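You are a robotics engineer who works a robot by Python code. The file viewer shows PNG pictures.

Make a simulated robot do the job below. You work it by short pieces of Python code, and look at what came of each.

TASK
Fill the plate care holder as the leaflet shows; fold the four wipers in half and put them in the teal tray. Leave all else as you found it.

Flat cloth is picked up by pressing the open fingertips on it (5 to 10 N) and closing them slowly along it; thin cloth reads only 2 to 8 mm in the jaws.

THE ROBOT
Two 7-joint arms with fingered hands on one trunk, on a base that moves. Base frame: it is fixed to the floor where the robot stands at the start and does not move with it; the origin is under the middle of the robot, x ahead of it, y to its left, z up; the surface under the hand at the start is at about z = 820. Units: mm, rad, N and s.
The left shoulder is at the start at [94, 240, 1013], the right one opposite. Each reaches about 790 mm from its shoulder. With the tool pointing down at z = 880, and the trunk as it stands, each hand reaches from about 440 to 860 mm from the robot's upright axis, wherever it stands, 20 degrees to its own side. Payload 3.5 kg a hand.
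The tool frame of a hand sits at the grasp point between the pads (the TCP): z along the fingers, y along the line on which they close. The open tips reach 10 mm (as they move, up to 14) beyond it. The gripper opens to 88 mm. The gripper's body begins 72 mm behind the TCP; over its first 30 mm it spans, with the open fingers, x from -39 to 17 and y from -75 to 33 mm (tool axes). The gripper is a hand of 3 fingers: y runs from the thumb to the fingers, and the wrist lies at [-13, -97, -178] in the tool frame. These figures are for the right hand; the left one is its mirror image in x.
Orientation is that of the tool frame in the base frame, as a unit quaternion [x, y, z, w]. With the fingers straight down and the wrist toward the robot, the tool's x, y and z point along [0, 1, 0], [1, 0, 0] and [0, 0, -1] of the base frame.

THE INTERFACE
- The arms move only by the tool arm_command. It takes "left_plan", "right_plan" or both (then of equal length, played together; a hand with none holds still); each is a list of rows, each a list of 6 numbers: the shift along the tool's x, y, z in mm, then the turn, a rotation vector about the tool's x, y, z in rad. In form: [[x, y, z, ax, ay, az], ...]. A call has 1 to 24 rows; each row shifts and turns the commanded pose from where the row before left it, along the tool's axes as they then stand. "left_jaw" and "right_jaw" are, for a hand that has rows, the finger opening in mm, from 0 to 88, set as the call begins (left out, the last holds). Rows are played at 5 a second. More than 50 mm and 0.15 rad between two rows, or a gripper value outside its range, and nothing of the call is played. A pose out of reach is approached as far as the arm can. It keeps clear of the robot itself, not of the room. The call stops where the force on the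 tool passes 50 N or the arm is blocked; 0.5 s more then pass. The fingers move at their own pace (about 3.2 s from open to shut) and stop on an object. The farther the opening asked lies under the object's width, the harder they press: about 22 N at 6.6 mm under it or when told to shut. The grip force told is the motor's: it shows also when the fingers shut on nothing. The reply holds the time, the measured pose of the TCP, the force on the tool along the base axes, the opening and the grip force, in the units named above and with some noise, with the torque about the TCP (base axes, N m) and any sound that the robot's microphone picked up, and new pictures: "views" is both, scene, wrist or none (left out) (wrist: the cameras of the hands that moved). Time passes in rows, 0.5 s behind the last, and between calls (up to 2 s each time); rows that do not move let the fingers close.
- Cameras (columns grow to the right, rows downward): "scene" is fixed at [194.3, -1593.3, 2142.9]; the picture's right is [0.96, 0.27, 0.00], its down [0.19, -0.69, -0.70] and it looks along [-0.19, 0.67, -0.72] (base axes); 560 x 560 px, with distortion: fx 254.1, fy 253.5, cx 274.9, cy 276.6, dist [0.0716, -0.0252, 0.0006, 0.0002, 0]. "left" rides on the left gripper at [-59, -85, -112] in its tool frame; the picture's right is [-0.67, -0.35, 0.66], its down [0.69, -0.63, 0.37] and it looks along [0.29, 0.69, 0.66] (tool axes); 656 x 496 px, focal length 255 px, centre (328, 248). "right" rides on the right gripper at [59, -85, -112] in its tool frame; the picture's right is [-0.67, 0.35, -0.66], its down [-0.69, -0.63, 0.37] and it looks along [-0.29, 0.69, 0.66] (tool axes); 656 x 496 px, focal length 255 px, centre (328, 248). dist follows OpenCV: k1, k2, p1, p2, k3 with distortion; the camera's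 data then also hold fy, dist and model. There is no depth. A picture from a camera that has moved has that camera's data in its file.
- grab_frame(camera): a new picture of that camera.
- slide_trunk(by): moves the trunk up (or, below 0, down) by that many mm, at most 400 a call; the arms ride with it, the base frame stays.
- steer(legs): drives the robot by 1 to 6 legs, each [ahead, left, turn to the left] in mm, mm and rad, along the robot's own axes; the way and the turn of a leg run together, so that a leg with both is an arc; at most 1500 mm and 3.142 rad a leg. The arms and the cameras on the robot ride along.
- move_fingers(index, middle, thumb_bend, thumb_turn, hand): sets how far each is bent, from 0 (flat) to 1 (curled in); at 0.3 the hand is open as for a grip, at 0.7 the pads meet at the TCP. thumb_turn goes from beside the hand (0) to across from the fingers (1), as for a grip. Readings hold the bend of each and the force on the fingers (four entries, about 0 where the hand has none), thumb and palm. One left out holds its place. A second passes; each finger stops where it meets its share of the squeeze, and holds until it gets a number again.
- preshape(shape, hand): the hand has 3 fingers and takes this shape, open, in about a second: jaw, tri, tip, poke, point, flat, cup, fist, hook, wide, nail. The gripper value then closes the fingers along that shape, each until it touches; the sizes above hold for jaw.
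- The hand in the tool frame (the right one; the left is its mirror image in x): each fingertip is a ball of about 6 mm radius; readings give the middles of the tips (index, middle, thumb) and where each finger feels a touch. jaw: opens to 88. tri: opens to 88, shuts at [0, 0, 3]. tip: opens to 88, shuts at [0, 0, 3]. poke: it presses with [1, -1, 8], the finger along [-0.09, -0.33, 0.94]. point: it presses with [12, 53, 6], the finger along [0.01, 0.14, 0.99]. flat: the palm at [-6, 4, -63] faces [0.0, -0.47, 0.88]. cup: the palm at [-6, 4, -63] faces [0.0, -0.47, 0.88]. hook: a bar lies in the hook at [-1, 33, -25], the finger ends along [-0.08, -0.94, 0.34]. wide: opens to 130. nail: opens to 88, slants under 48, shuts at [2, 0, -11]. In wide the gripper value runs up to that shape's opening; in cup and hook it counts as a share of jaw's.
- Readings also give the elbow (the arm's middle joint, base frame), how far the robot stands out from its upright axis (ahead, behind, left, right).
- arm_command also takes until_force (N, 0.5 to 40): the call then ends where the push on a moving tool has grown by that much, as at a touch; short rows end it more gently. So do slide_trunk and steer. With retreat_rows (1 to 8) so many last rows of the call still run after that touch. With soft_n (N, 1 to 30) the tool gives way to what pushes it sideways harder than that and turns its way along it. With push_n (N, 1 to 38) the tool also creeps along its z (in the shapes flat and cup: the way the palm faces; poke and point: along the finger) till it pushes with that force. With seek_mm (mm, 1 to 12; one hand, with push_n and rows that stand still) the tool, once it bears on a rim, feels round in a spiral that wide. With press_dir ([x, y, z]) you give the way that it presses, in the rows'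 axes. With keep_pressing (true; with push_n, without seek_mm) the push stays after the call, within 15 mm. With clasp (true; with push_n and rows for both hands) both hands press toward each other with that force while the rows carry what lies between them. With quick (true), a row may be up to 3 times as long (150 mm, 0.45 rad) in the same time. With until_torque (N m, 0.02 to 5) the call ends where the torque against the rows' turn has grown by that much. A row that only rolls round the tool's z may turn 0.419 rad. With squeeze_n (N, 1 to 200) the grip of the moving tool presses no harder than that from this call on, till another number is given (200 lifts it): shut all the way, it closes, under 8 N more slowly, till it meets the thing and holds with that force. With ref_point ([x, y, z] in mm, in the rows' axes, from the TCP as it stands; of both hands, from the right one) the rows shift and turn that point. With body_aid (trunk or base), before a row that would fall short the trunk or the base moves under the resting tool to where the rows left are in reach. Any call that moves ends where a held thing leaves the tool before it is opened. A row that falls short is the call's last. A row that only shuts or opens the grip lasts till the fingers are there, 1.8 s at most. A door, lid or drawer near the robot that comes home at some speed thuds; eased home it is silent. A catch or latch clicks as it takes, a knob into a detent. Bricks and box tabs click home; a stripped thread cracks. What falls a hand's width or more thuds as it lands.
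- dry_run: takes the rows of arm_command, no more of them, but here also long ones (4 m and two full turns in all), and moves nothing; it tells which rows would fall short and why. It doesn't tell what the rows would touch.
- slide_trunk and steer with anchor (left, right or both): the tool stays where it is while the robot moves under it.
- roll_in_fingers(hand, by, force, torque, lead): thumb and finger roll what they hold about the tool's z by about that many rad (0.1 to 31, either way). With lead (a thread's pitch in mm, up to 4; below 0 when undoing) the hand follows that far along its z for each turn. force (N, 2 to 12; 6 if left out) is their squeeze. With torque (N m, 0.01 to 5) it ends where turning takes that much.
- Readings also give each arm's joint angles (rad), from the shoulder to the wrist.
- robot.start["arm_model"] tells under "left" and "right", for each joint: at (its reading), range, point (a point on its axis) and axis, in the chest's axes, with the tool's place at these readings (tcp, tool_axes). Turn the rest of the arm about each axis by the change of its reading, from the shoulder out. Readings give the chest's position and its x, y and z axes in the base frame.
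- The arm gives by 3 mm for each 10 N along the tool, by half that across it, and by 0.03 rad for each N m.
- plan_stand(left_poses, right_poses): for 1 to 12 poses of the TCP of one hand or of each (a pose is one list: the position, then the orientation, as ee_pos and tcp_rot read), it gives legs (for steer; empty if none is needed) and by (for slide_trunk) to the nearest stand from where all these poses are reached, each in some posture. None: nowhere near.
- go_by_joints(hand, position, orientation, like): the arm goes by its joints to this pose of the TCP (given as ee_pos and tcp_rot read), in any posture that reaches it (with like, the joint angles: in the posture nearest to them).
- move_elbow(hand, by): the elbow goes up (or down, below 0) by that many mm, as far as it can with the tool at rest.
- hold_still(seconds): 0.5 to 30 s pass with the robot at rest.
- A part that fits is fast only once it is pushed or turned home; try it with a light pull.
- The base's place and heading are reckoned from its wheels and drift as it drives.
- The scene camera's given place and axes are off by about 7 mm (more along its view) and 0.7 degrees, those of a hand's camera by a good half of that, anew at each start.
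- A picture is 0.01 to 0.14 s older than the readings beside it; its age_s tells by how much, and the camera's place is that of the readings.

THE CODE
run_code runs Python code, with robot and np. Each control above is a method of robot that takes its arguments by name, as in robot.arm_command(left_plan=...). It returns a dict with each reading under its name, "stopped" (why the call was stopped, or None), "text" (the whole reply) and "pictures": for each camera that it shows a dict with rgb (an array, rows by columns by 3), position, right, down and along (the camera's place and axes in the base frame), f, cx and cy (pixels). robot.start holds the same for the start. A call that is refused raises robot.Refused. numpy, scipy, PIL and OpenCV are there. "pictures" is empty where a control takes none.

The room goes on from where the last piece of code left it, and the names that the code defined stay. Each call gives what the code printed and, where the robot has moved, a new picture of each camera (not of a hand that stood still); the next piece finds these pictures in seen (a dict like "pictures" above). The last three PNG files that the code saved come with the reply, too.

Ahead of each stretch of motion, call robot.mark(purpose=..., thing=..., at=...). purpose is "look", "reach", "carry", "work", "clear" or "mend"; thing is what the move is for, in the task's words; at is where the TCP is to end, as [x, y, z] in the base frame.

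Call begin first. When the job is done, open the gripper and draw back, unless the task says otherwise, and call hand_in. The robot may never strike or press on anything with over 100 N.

Request:
begin()

```text
The code runs in /workdir/runs/start0.
clock: 0.0
left_ee_pos: [376.1, 415.9, 1039.2]
left_tcp_rot: [0.708, 0.706, -0.001, 0.001]
left_ft_force: [0.0, 0.0, 0.0]
left_ft_torque: [0.0, 0.0, 0.0]
left_gripper_width: 87.7
left_grasp_force: 0.2
left_shape: jaw
left_bend: [0.3, 0.3, 0.3, 0.97]
left_finger forces: [0.0, 0.0, 0.0, 0.1, 0.1, 0.1]
left_fingertips: [[-5.2, 48.9, 1.1], [8.9, 49.6, 2.4], [-0.3, -50.4, 1.7]]
left_joint angles: [-0.396, 1.543, 1.468, 2.143, 2.386, -1.993, 1.164]
left_elbow: [78.0, 541.0, 1044.0]
right_ee_pos: [488.5, 24.8, 1028.8]
right_tcp_rot: [0.707, 0.707, -0.001, -0.001]
right_ft_force: [0.0, 0.0, 0.0]
right_ft_torque: [0.0, 0.0, 0.0]
right_gripper_width: 87.6
right_grasp_force: 0.1
right_shape: jaw
right_bend: [0.3, 0.3, 0.3, 0.97]
right_finger forces: [0.1, 0.0, 0.0, 0.1, 0.0, 0.0]
right_fingertips: [[5.4, 48.9, 2.0], [-9.9, 50.7, 2.4], [-0.2, -50.2, 1.2]]
right_joint angles: [2.616, 0.791, -1.646, 1.866, -1.972, 1.606, -2.004]
right_elbow: [337.0, -270.0, 1248.0]
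trunk travel left (down, up): [-110.0, 345.0]
robot x, y, heading: [0.1, -2.3, 0.001]
stands out: [550.0, 240.0, 610.0, 320.0]
chest position: [66.1, 1.6, 1020.6]
chest axes: [[0.9507, -0.0005, -0.31], [0.0, 1.0, -0.0016], [0.31, 0.0015, 0.9507]]
at 0 s; pictures: scene, right, left
```

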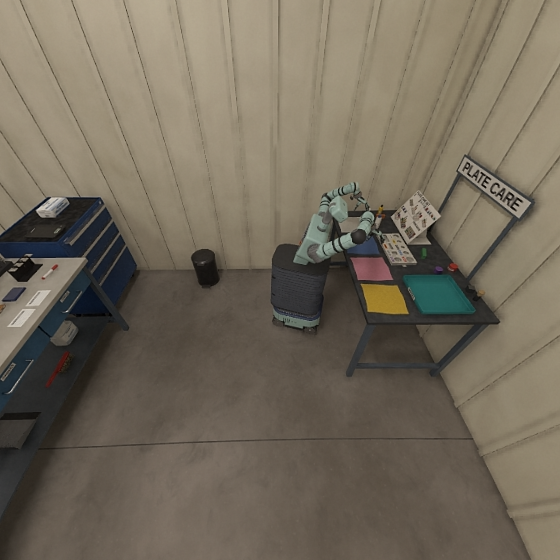

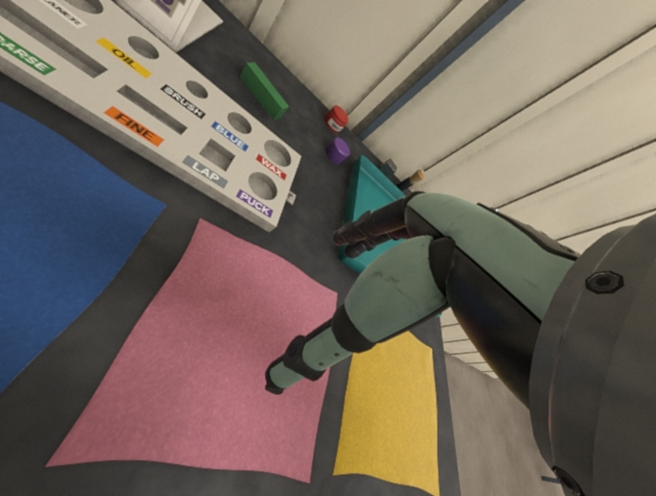

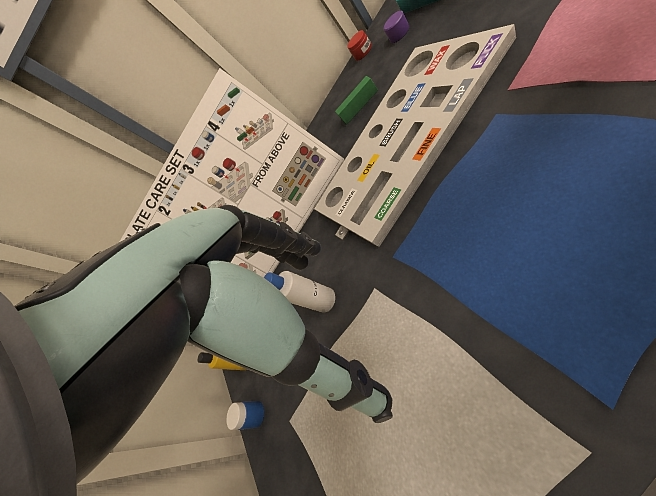

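```python
import numpy as np, cv2, json
from PIL import Image
print(robot.start.keys())
for k,v in robot.start['pictures'].items():
    print(k,{a:(b if a!='rgb' else b.shape) for a,b in v.items()})
print(robot.start['arm_model'])
def save(img,name,box=None,s=3):
    im=Image.fromarray(img)
    if box: im=im.crop(box)
    im=im.resize((int(im.width*s),int(im.height*s)),Image.LANCZOS); im.save(name)
P0=robot.start['pictures']
save(P0['scene']['rgb'],'a.png',(310,160,520,340),5)
save(P0['left']['rgb'],'b.png',None,2)
save(P0['right']['rgb'],'c.png',None,2)
```

```text
dict_keys(['stopped', 'text', 'clock', 'left_ee_pos', 'left_tcp_rot', 'left_ft_force', 'left_ft_torque', 'left_gripper_width', 'left_grasp_force', 'left_shape', 'left_bend', 'left_finger forces', 'left_fingertips', 'left_joint angles', 'left_elbow', 'right_ee_pos', 'right_tcp_rot', 'right_ft_force', 'right_ft_torque', 'right_gripper_width', 'right_grasp_force', 'right_shape', 'right_bend', 'right_finger forces', 'right_fingertips', 'right_joint angles', 'right_elbow', 'trunk travel left (down, up)', 'robot x, y, heading', 'stands out', 'chest position', 'chest axes', 'pictures', 'arm_model'])
scene {'position': array([  194.3, -1593.3,  2142.9]), 'right': array([0.9636, 0.2672, 0.    ]), 'down': array([ 0.1911, -0.6893, -0.6988]), 'along': array([-0.1867,  0.6734, -0.7153]), 'f': 254.1, 'cx': 274.9, 'cy': 276.6, 'fy': 253.5, 'dist': array([ 0.0716, -0.0252,  0.0006,  0.0002,  0.    ]), 'model': 'radial', 'age_s': 0.126, 'rgb': (560, 560, 3)}
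right {'position': array([ 403.3,   83.2, 1141.7]), 'right': array([ 0.3499, -0.6699,  0.6548]), 'down': array([-0.6305, -0.6854, -0.3642]), 'along': array([ 0.6928, -0.2855, -0.6621]), 'f': 254.6, 'cx': 328.0, 'cy': 248.0, 'age_s': 0.019, 'rgb': (496, 656, 3)}
left {'position': array([ 290. ,  357.7, 1152.1]), 'right': array([-0.3493, -0.6705, -0.6546]), 'down': array([-0.6293,  0.6855, -0.3663]), 'along': array([ 0.6942,  0.284 , -0.6614]), 'f': 254.6, 'cx': 328.0, 'cy': 248.0, 'age_s': 0.027, 'rgb': (496, 656, 3)}
{'left': {'at': [-0.39654, 1.54217, 1.46852, 2.14257, 2.38552, -1.99334, 1.16413], 'range': [[-1.15192, 2.96706], [-0.40143, 2.56563], [-2.56563, 2.56563], [0.03491, 2.51327], [-2.86234, 2.86234], [-2.86234, 2.86234], [-3.00197, 3.00197]], 'point': [[36.2, 171.4, 0.7], [28.4, 238.3, 2.2], [17.1, 328.0, 1.9], [3.9, 538.8, 26.8], [49.2, 519.4, 109.1], [136.7, 425.0, 254.7], [181.9, 425.0, 223.4]], 'axis': [[0.0015, -0.9549, -0.297], [0.9236, 0.1152, -0.3657], [0.1251, -0.9921, 0.0036], [0.8817, 0.1095, -0.4588], [-0.4502, 0.4859, -0.7491], [-0.8644, -0.3411, -0.3695], [-0.8218, -0.0009, 0.5697]], 'slides': [False, False, False, False, False, False, False], 'tcp': [284.4, 412.5, 116.2], 'tool_axes': [[0.0006, 1.0, 0.0024], [0.9496, -0.0013, 0.3135], [0.3135, 0.0021, -0.9496]]}, 'right': {'at': [2.61625, 0.79133, -1.64515, 1.86523, -1.9724, 1.60535, -2.00381], 'range': [[-1.15192, 2.96706], [-0.40143, 2.56563], [-2.56563, 2.56563], [0.03491, 2.51327], [-2.86234, 2.86234], [-2.86234, 2.86234], [-3.00197, 3.00197]], 'point': [[36.4, -174.6, 0.1], [46.2, -231.1, 35.6], [85.9, -251.5, 114.1], [187.2, -271.9, 300.1], [216.4, -181.0, 310.3], [247.3, 8.3, 279.1], [292.5, 8.4, 247.7]], 'axis': [[-0.0005, -0.9558, 0.2941], [0.8669, -0.147, -0.4764], [0.4393, -0.2264, 0.8693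], [-0.847, 0.2182, 0.4848], [0.1591, 0.9741, -0.1605], [-0.0382, 0.3665, -0.9296], [0.821, 0.0021, -0.5709]], 'slides': [False, False, False, False, False, False, False], 'tcp': [394.9, 21.5, 140.4], 'tool_axes': [[-0.0002, 1.0, 0.0033], [0.95, -0.0008, 0.3121], [0.3121, 0.0033, -0.95]]}}
at 0 s; pictures: a.png, b.png, c.png
```

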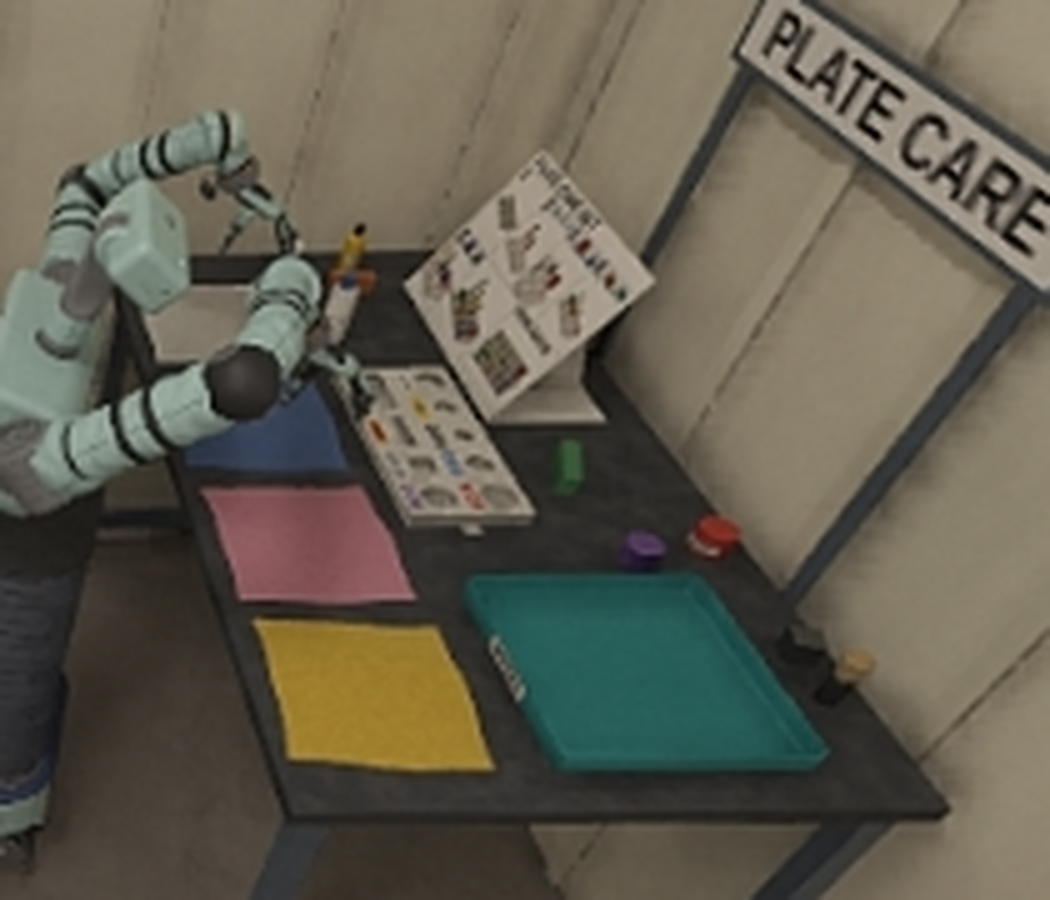

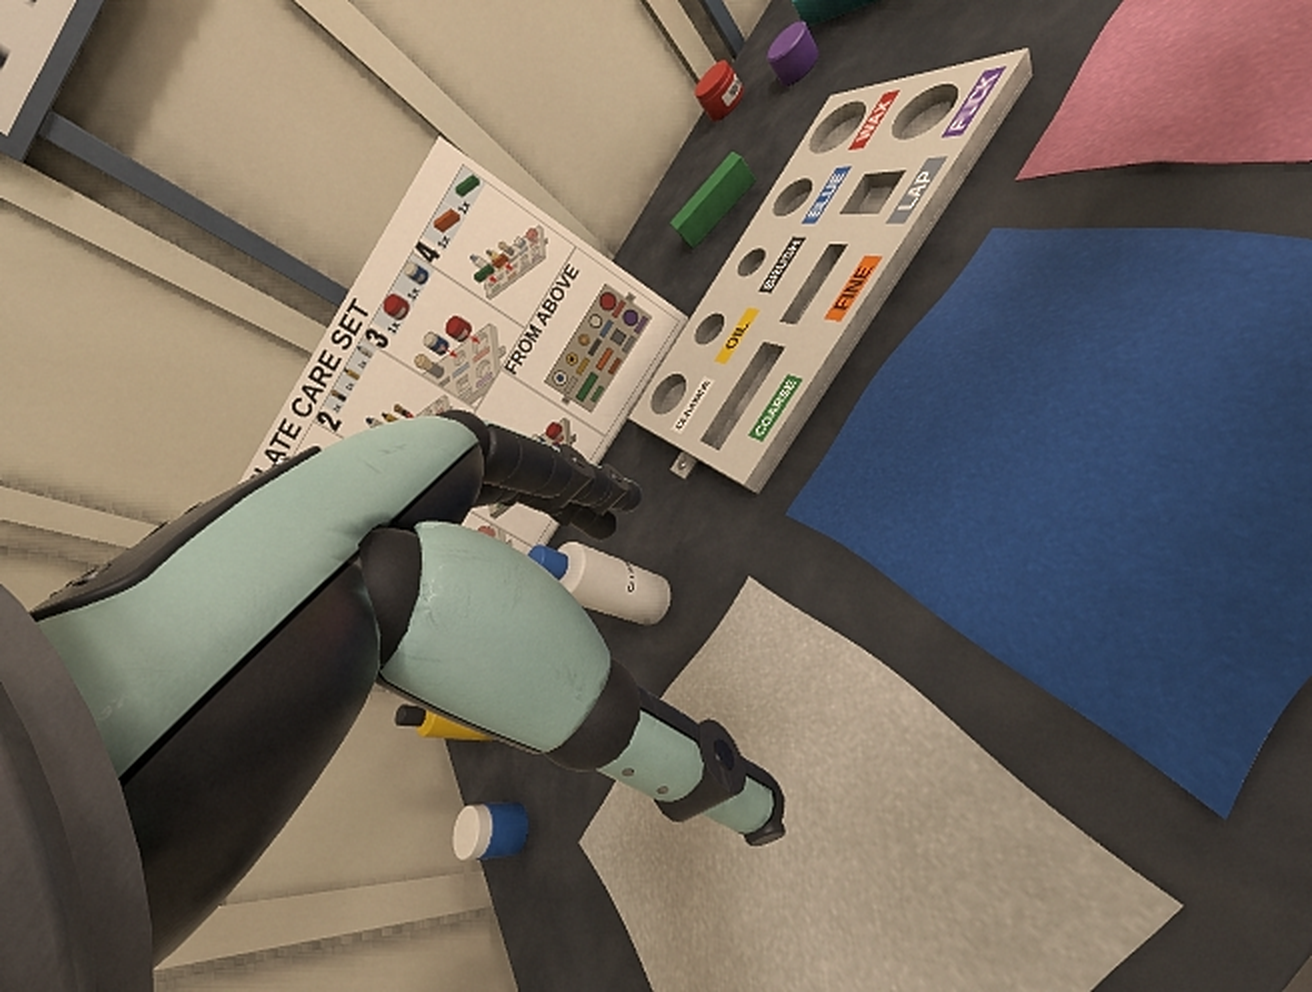

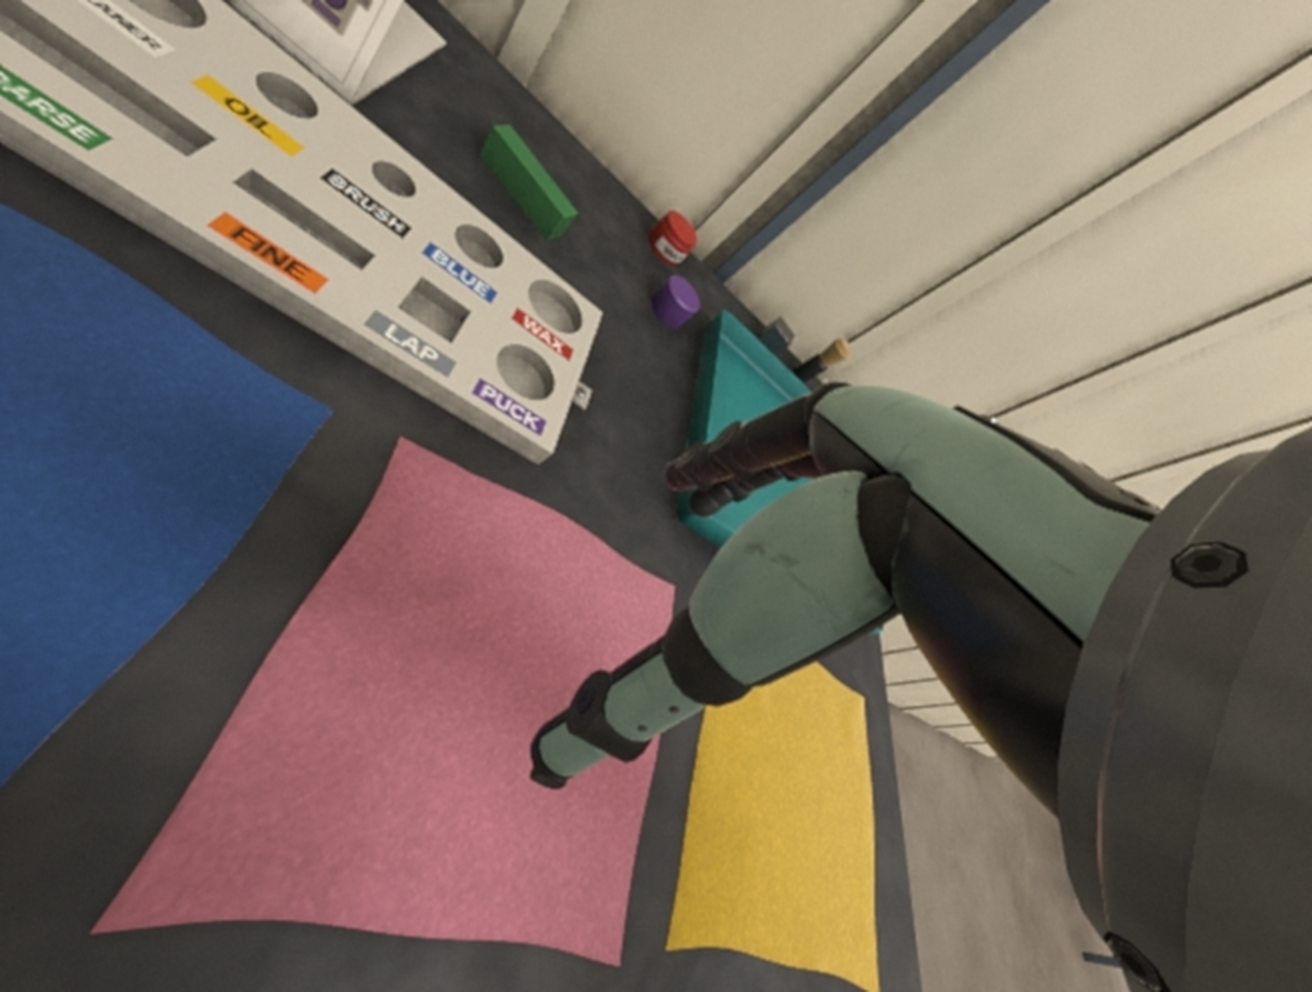

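```python
from scipy.spatial.transform import Rotation as R, Slerp
from PIL import ImageDraw
def proj(c,P):
    P=np.asarray(P,float); d=P-c['position']
    x=d@c['right']; y=d@c['down']; z=d@c['along']
    z=np.where(z>1,z,np.nan)
    x=x/z;y=y/z
    if 'dist' in c:
        k1,k2,p1,p2,k3=c['dist']; r2=x*x+y*y; f=1+k1*r2+k2*r2*r2+k3*r2**3
        x,y=x*f+2*p1*x*y+p2*(r2+2*x*x), y*f+p1*(r2+2*y*y)+2*p2*x*y
    return np.stack([c['cx']+c['f']*x,c['cy']+c.get('fy',c['f'])*y],-1)
def ray(c,u,v):
    x=(u-c['cx'])/c['f']; y=(v-c['cy'])/c.get('fy',c['f'])
    if 'dist' in c:
        x,y=cv2.undistortPoints(np.array([[[x,y]]],float),np.eye(3),np.array(c['dist']))[0,0]
    d=c['right']*x+c['down']*y+c['along']; return d/np.linalg.norm(d)
def onz(c,u,v,z=820):
    d=ray(c,u,v); return c['position']+d*(z-c['position'][2])/d[2]
def tri(obs):
    A=np.zeros((3,3));b=np.zeros(3)
    for c,u,v in obs:
        d=ray(c,u,v);M=np.eye(3)-np.outer(d,d);A+=M;b+=M@c['position']
    p=np.linalg.solve(A,b)
    return p,[np.round(proj(c,p)-[u,v],1) for c,u,v in obs]
def ortho(c,xr,yr,z=820,s=1.0,grid=50,name=None):
    xs=np.arange(xr[1],xr[0],-1/s); ys=np.arange(yr[1],yr[0],-1/s)
    X,Y=np.meshgrid(xs,ys,indexing='ij')
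    uv=proj(c,np.stack([X,Y,np.full_like(X,z)],-1)); uv=np.nan_to_num(uv,nan=-99).astype(np.float32)
    im=cv2.remap(c['rgb'],uv[...,0]-0.5*HALF,uv[...,1]-0.5*HALF,cv2.INTER_CUBIC)
    if grid:
        ov=im.copy()
        for x in range(int(np.ceil(xr[0]/grid))*grid,int(xr[1])+1,grid):
            r=int(round((xr[1]-x)*s)); cv2.line(ov,(0,r),(im.shape[1],r),(0,255,255),1)
        for y in range(int(np.ceil(yr[0]/grid))*grid,int(yr[1])+1,grid):
            q=int(round((yr[1]-y)*s)); cv2.line(ov,(q,0),(q,im.shape[0]),(0,255,255),1)
        im=cv2.addWeighted(ov,0.3,im,0.7,0)
        for x in range(int(np.ceil(xr[0]/grid))*grid,int(xr[1])+1,grid):
            r=int(round((xr[1]-x)*s)); cv2.putText(im,str(x),(0,r),0,0.4,(255,255,0),1)
        for y in range(int(np.ceil(yr[0]/grid))*grid,int(yr[1])+1,grid):
            q=int(round((yr[1]-y)*s)); cv2.putText(im,str(y),(q-12,12),0,0.4,(255,255,0),1)
    if name: Image.fromarray(im).save(name)
    return im
HALF=0
def grab(cam,n=6):
    fs=[robot.grab_frame(camera=cam)['pictures'][cam] for _ in range(n)]
    c=dict(fs[-1]); c['rgb']=np.mean([f['rgb'].astype(float) for f in fs],0).round().astype(np.uint8)
    for k in('position','right','down','along'): c[k]=np.mean([f[k] for f in fs],0)
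    return c
r=robot.grab_frame(camera='left'); print(r.keys()); print(r['text'])
S0=grab('scene',12);L0=grab('left');R0=grab('right')
ortho(S0,(200,1150),(-750,950),s=0.8,grid=100,name='a.png')
ortho(L0,(200,1150),(-750,950),s=0.8,grid=100,name='b.png')
_=ortho(R0,(200,1150),(-750,950),s=0.8,grid=100,name='c.png')
```

```text
dict_keys(['stopped', 'text', 'taken', 'pictures'])
taken
at 0 s; pictures: a.png, b.png, c.png
```

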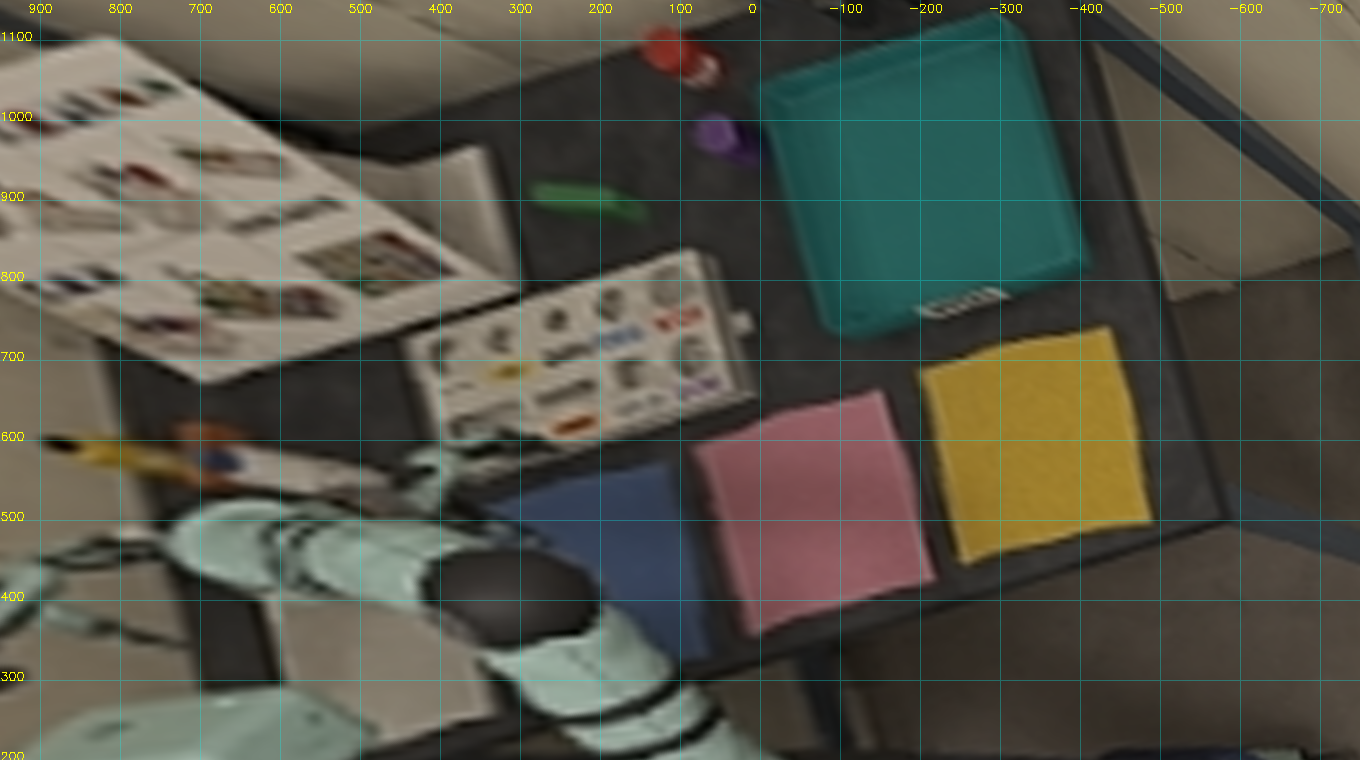

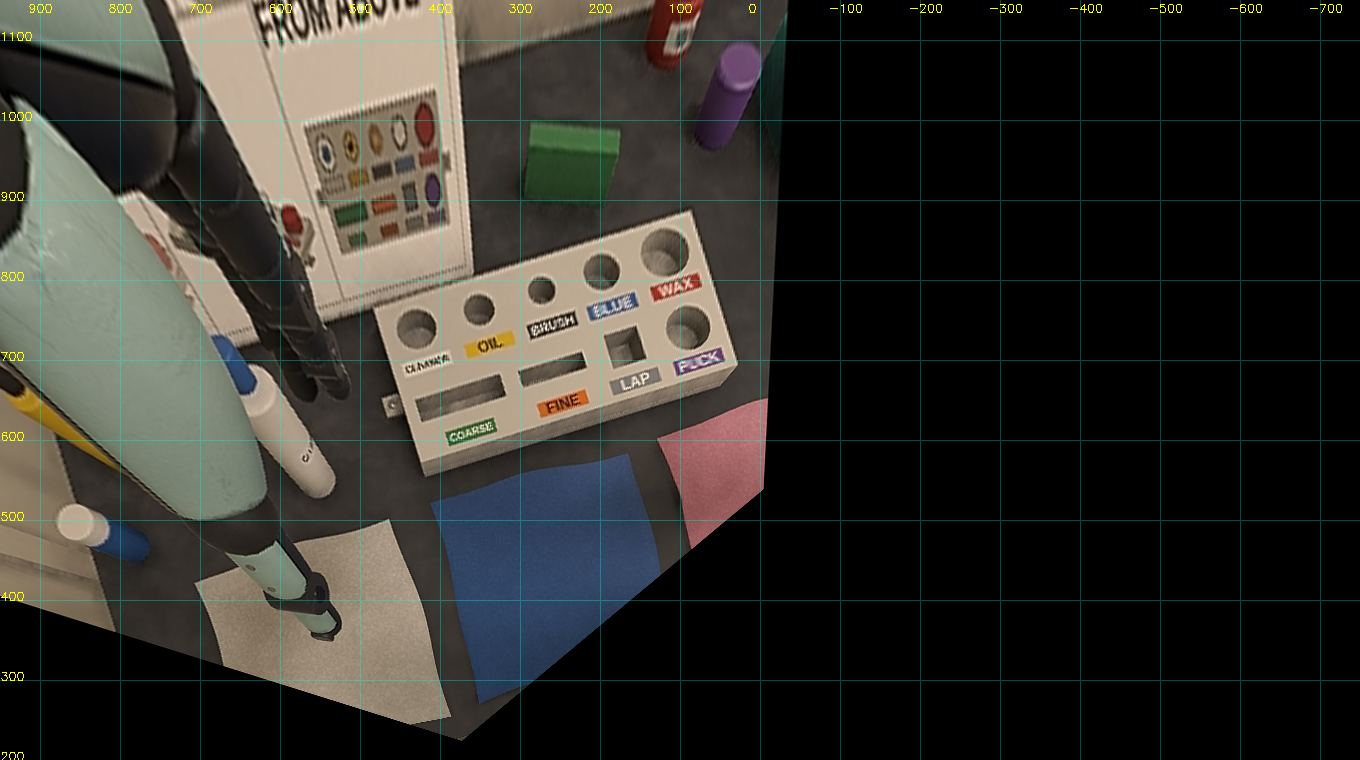

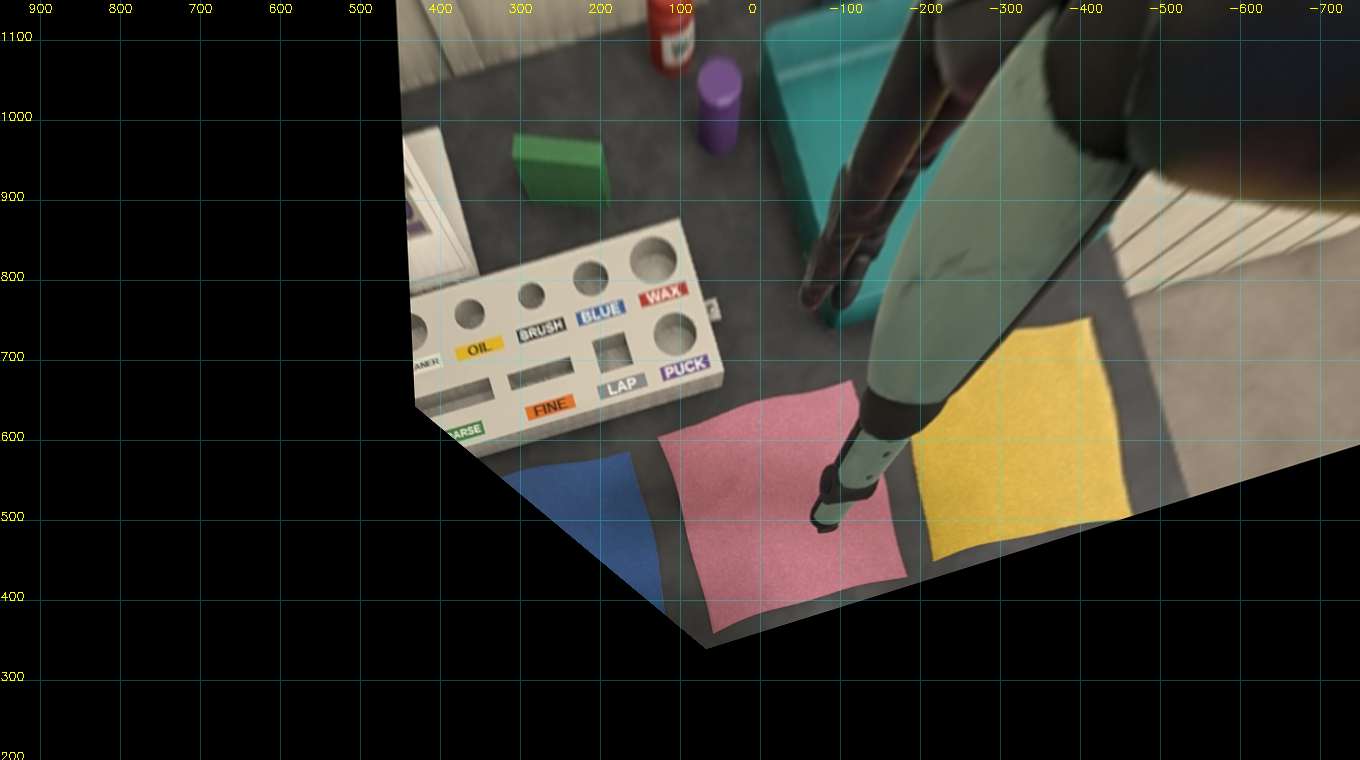

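```python
def rect(c,pts,size,name):
    W,H=size
    M=cv2.getPerspectiveTransform(np.float32(pts),np.float32([[0,0],[W,0],[W,H],[0,H]]))
    im=cv2.warpPerspective(c['rgb'],M,(W,H),flags=cv2.INTER_LANCZOS4); Image.fromarray(im).save(name); return im
im=Image.fromarray(L0['rgb']).crop((100,50,380,330)).resize((1400,1400),Image.LANCZOS).rotate(-58,Image.BICUBIC); im.save('a.png')
rect(S0,[(310+538/5-.4,160+150/5-.4),(310+655/5-.4,160+278/5-.4),(310+490/5-.4,160+420/5-.4),(310+404/5-.4,160+283/5-.4)],(1000,750),'b.png')
save(S0['rgb'],'c.png',(340,185,510,330),7)
```

```text
at 0 s; pictures: a.png, b.png, c.png
```

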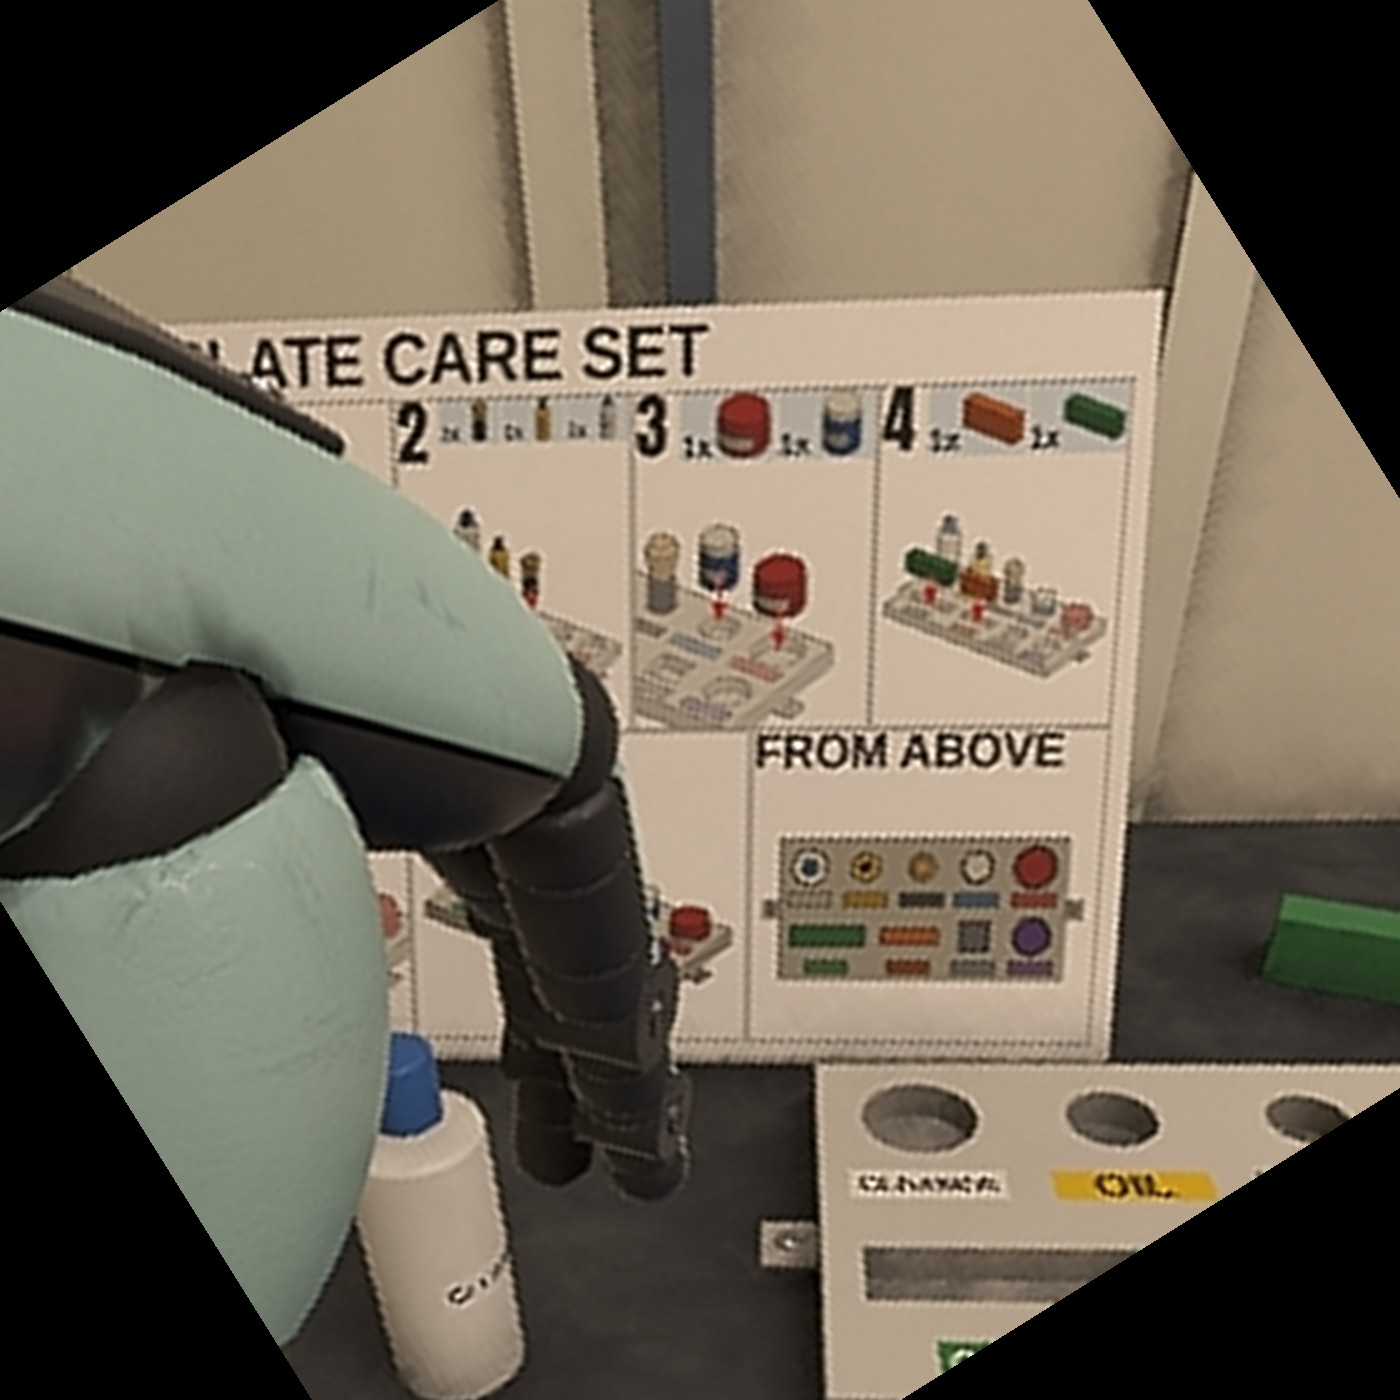

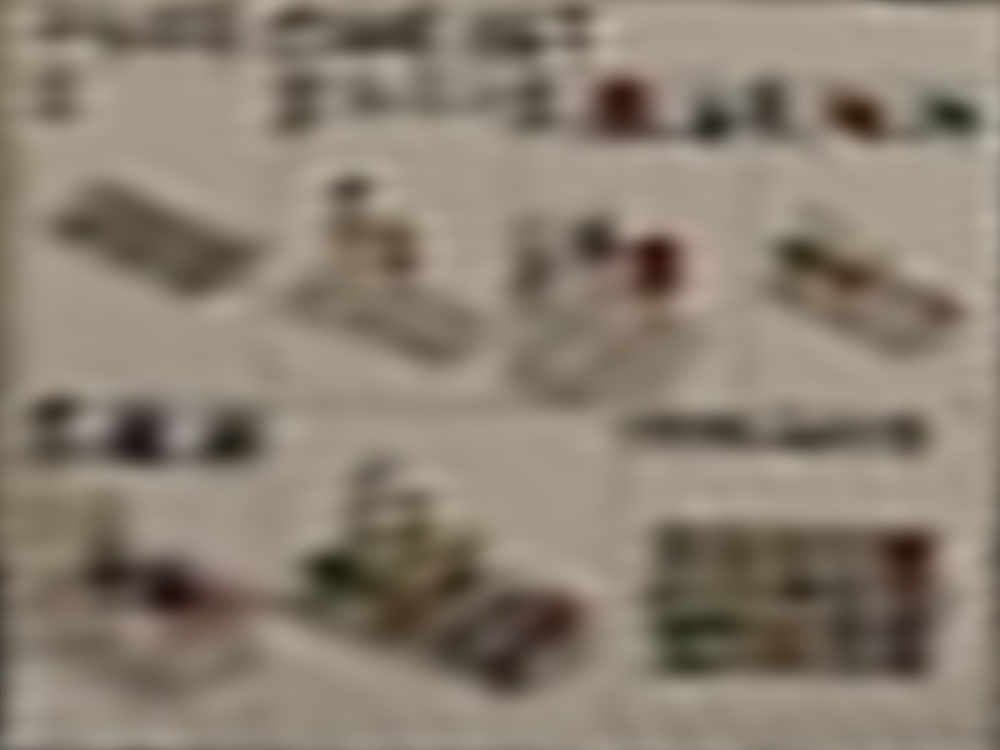

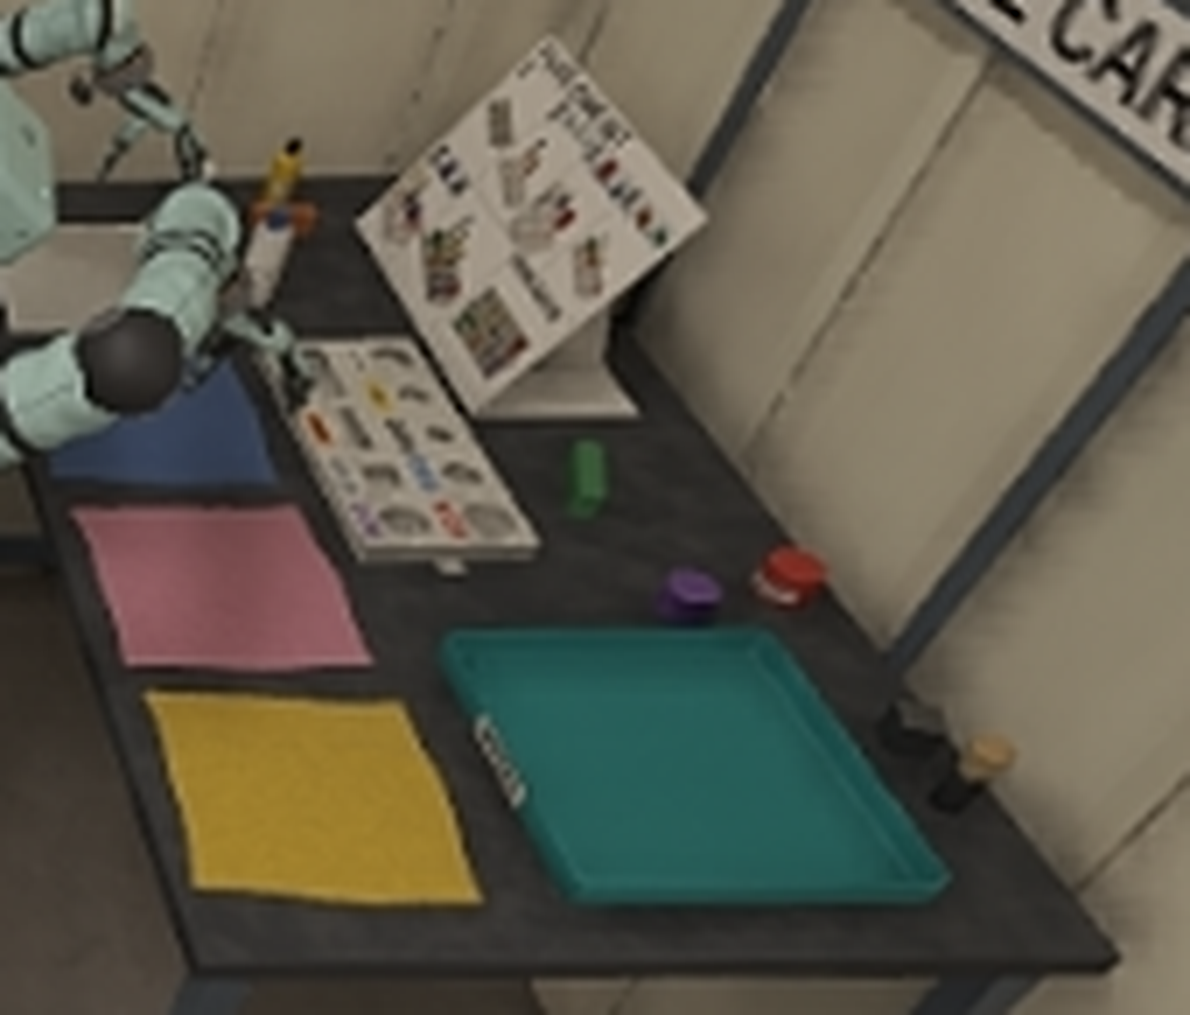

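```python
def zoom(c,box,s,name,pts=None,step=10):
    im=Image.fromarray(c['rgb']).crop(box); im=im.resize((im.width*s,im.height*s),Image.BICUBIC)
    d=ImageDraw.Draw(im,'RGBA')
    f=lambda u,v:((u-box[0]+.5)*s,(v-box[1]+.5)*s)
    if step:
        for u in range(int(np.ceil(box[0]/step))*step,box[2],step):
            x,_=f(u,0); d.line([x,0,x,im.height],fill=(0,255,255,50)); d.text((x+1,0),str(u),fill=(255,255,0,255))
        for v in range(int(np.ceil(box[1]/step))*step,box[3],step):
            _,y=f(0,v); d.line([0,y,im.width,y],fill=(0,255,255,50)); d.text((0,y+1),str(v),fill=(255,255,0,255))
    if pts is not None:
        for p in pts:
            q=proj(c,p).reshape(-1,2)
            q=[f(*a) for a in q if np.isfinite(a).all()]
            if len(q)==1: x,y=q[0]; d.ellipse([x-2,y-2,x+2,y+2],fill=(255,0,255,255))
            elif q: d.line(q,fill=(255,0,255,255))
    if name: im.save(name)
    return im
zoom(S0,(250,170,450,390),6,'a.png',[[[0,0,0],[0,0,1300]],[[-240,-240,0],[240,-240,0],[240,240,0],[-240,240,0],[-240,-240,0]]])
zoom(S0,(330,190,510,335),8,'b.png')
print(robot.plan_stand(right_poses=[[1190,-270,880,.707,.707,0,0]]))
print(robot.plan_stand(right_poses=[[1090,110,880,.707,.707,0,0]]))
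print(robot.plan_stand(left_poses=[[1090,110,880,.707,.707,0,0]]))
```

```text
{'stopped': None, 'text': 'legs: [[300.0, -225.0, 0.0], [0.0, 0.0, 1.047]]\nby: 0.0', 'legs': [[300.0, -225.0, 0.0], [0.0, 0.0, 1.047]], 'by': 0.0, 'pictures': {}}
{'stopped': None, 'text': 'legs: [[225.0, 0.0, 0.0], [0.0, 0.0, 1.047]]\nby: 0.0', 'legs': [[225.0, 0.0, 0.0], [0.0, 0.0, 1.047]], 'by': 0.0, 'pictures': {}}
{'stopped': None, 'text': 'legs: [[300.0, -225.0, 0.0], [0.0, 0.0, -0.524]]\nby: 0.0', 'legs': [[300.0, -225.0, 0.0], [0.0, 0.0, -0.524]], 'by': 0.0, 'pictures': {}}
at 0 s; pictures: scene, a.png, b.png
```

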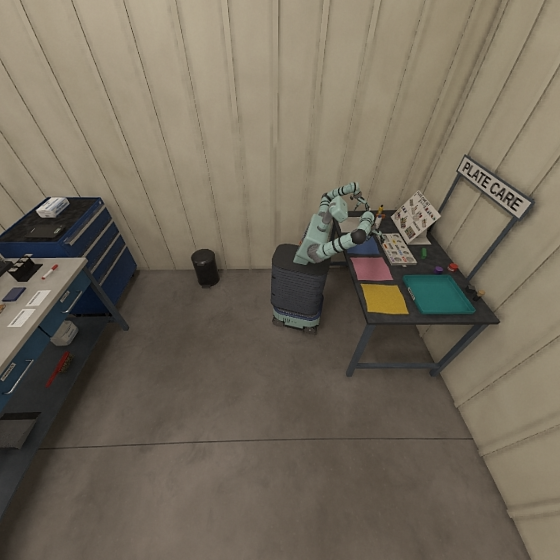

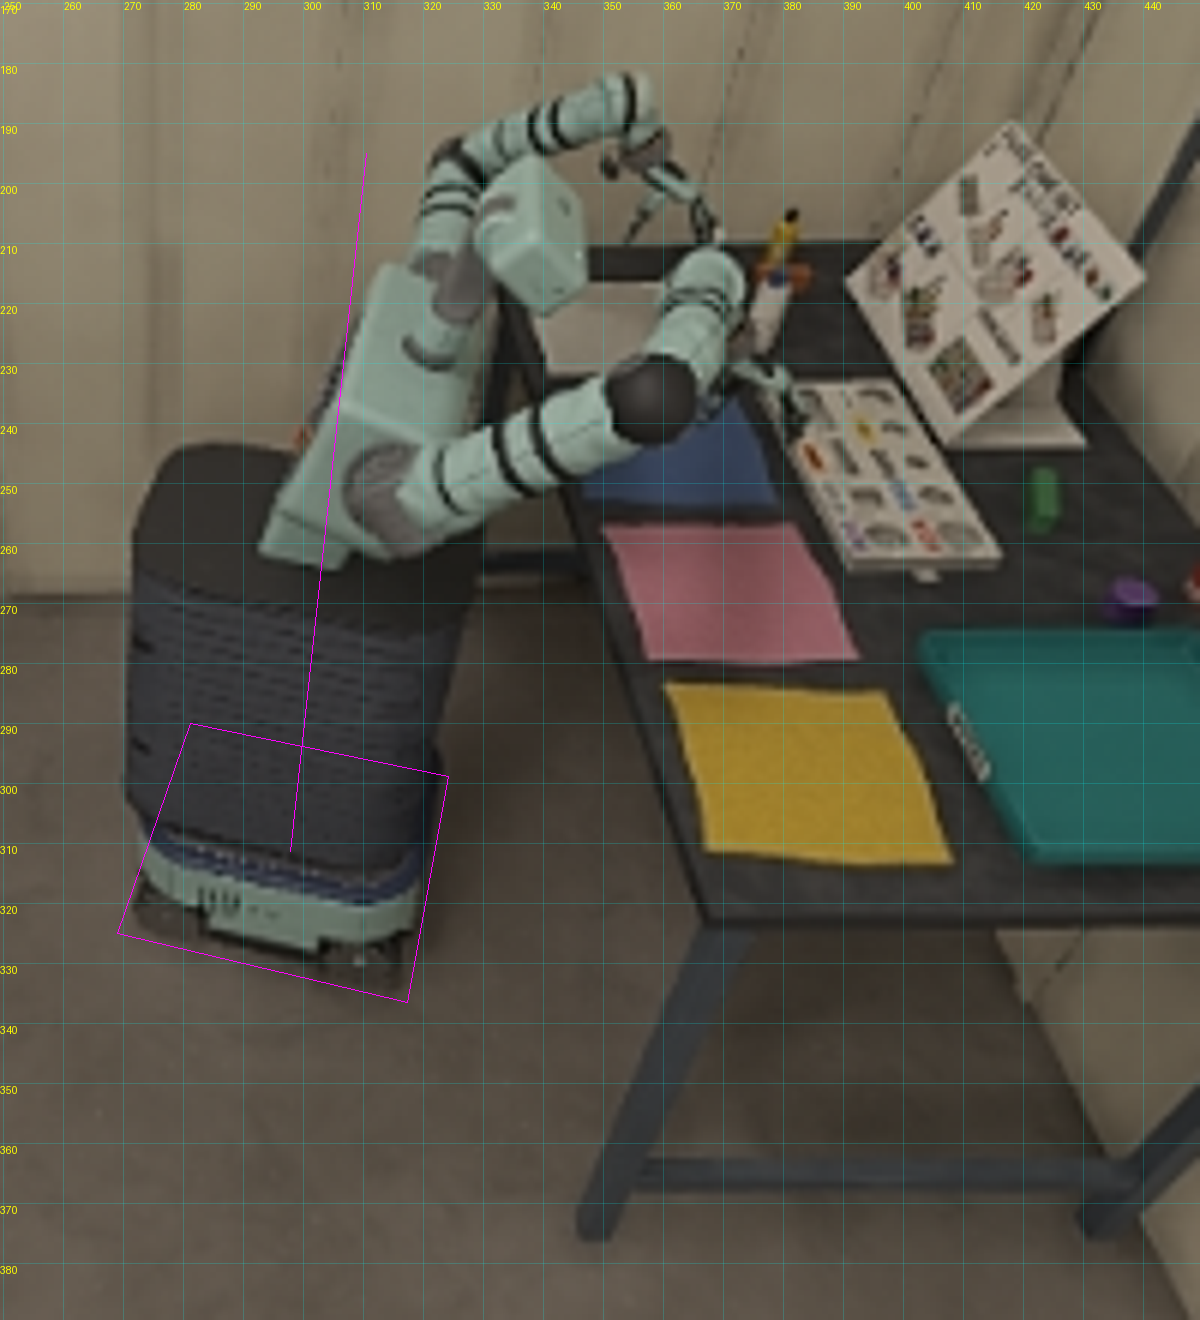

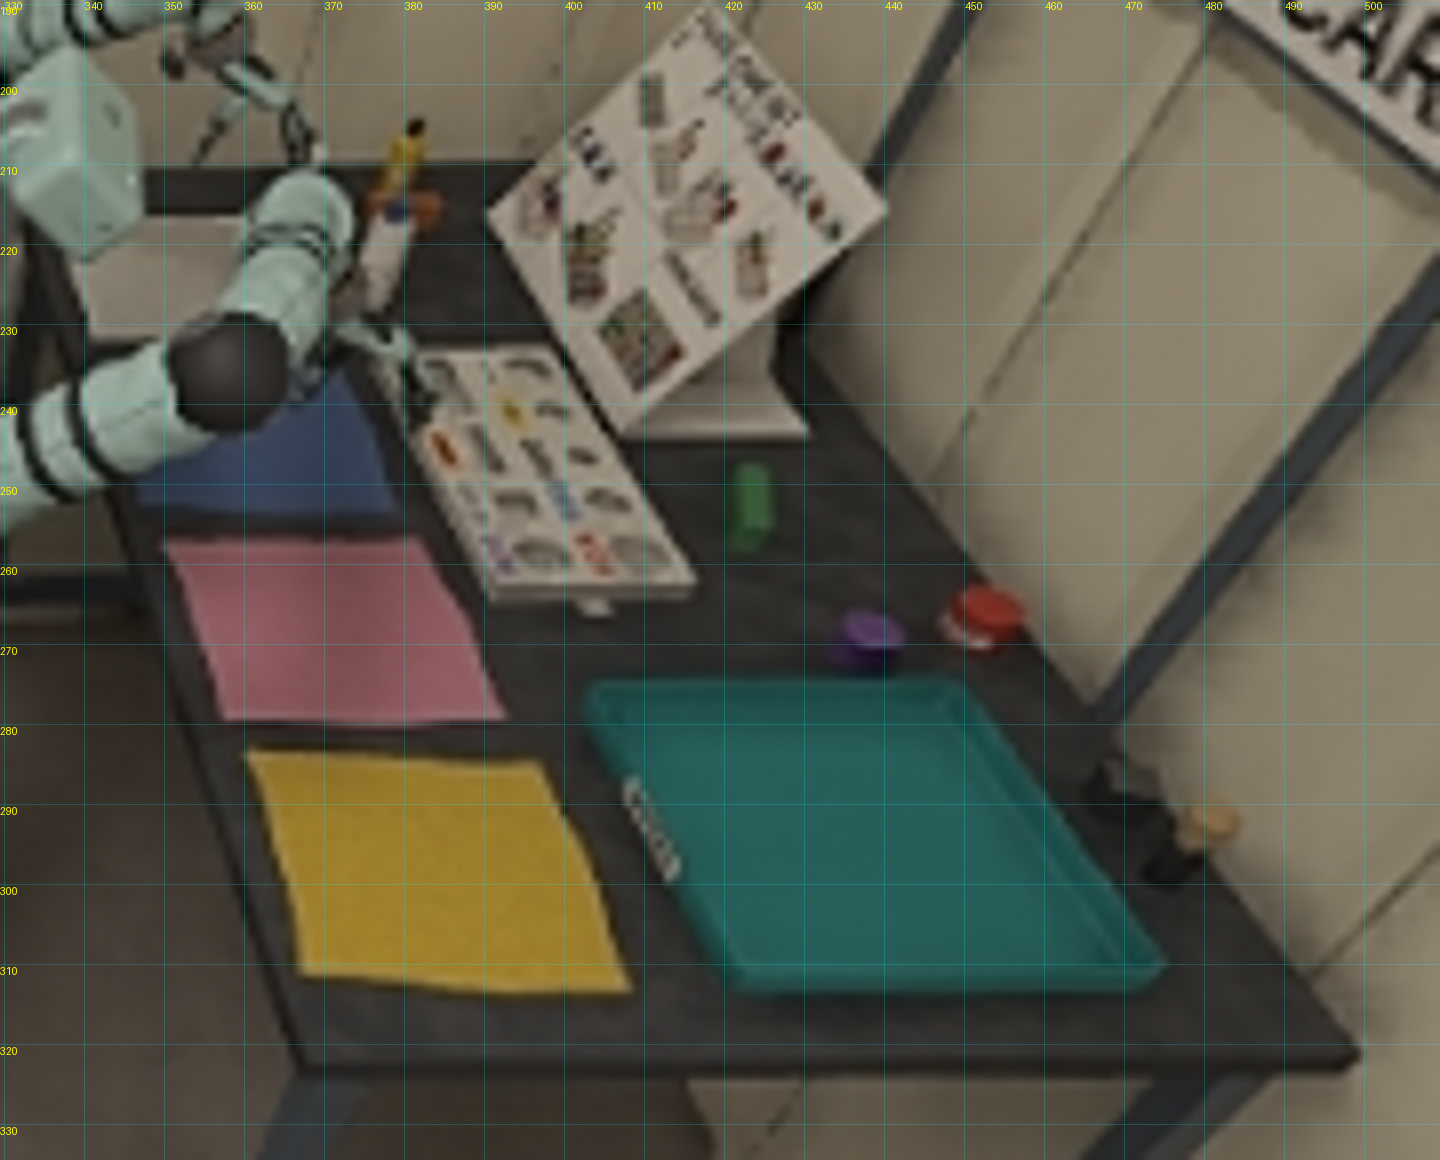

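```python
zoom(L0,(300,0,560,270),5,'a.png')
zoom(R0,(130,40,440,260),5,'b.png')
_=zoom(L0,(180,220,420,450),5,'c.png')
```

```text
at 0 s; pictures: a.png, b.png, c.png
```

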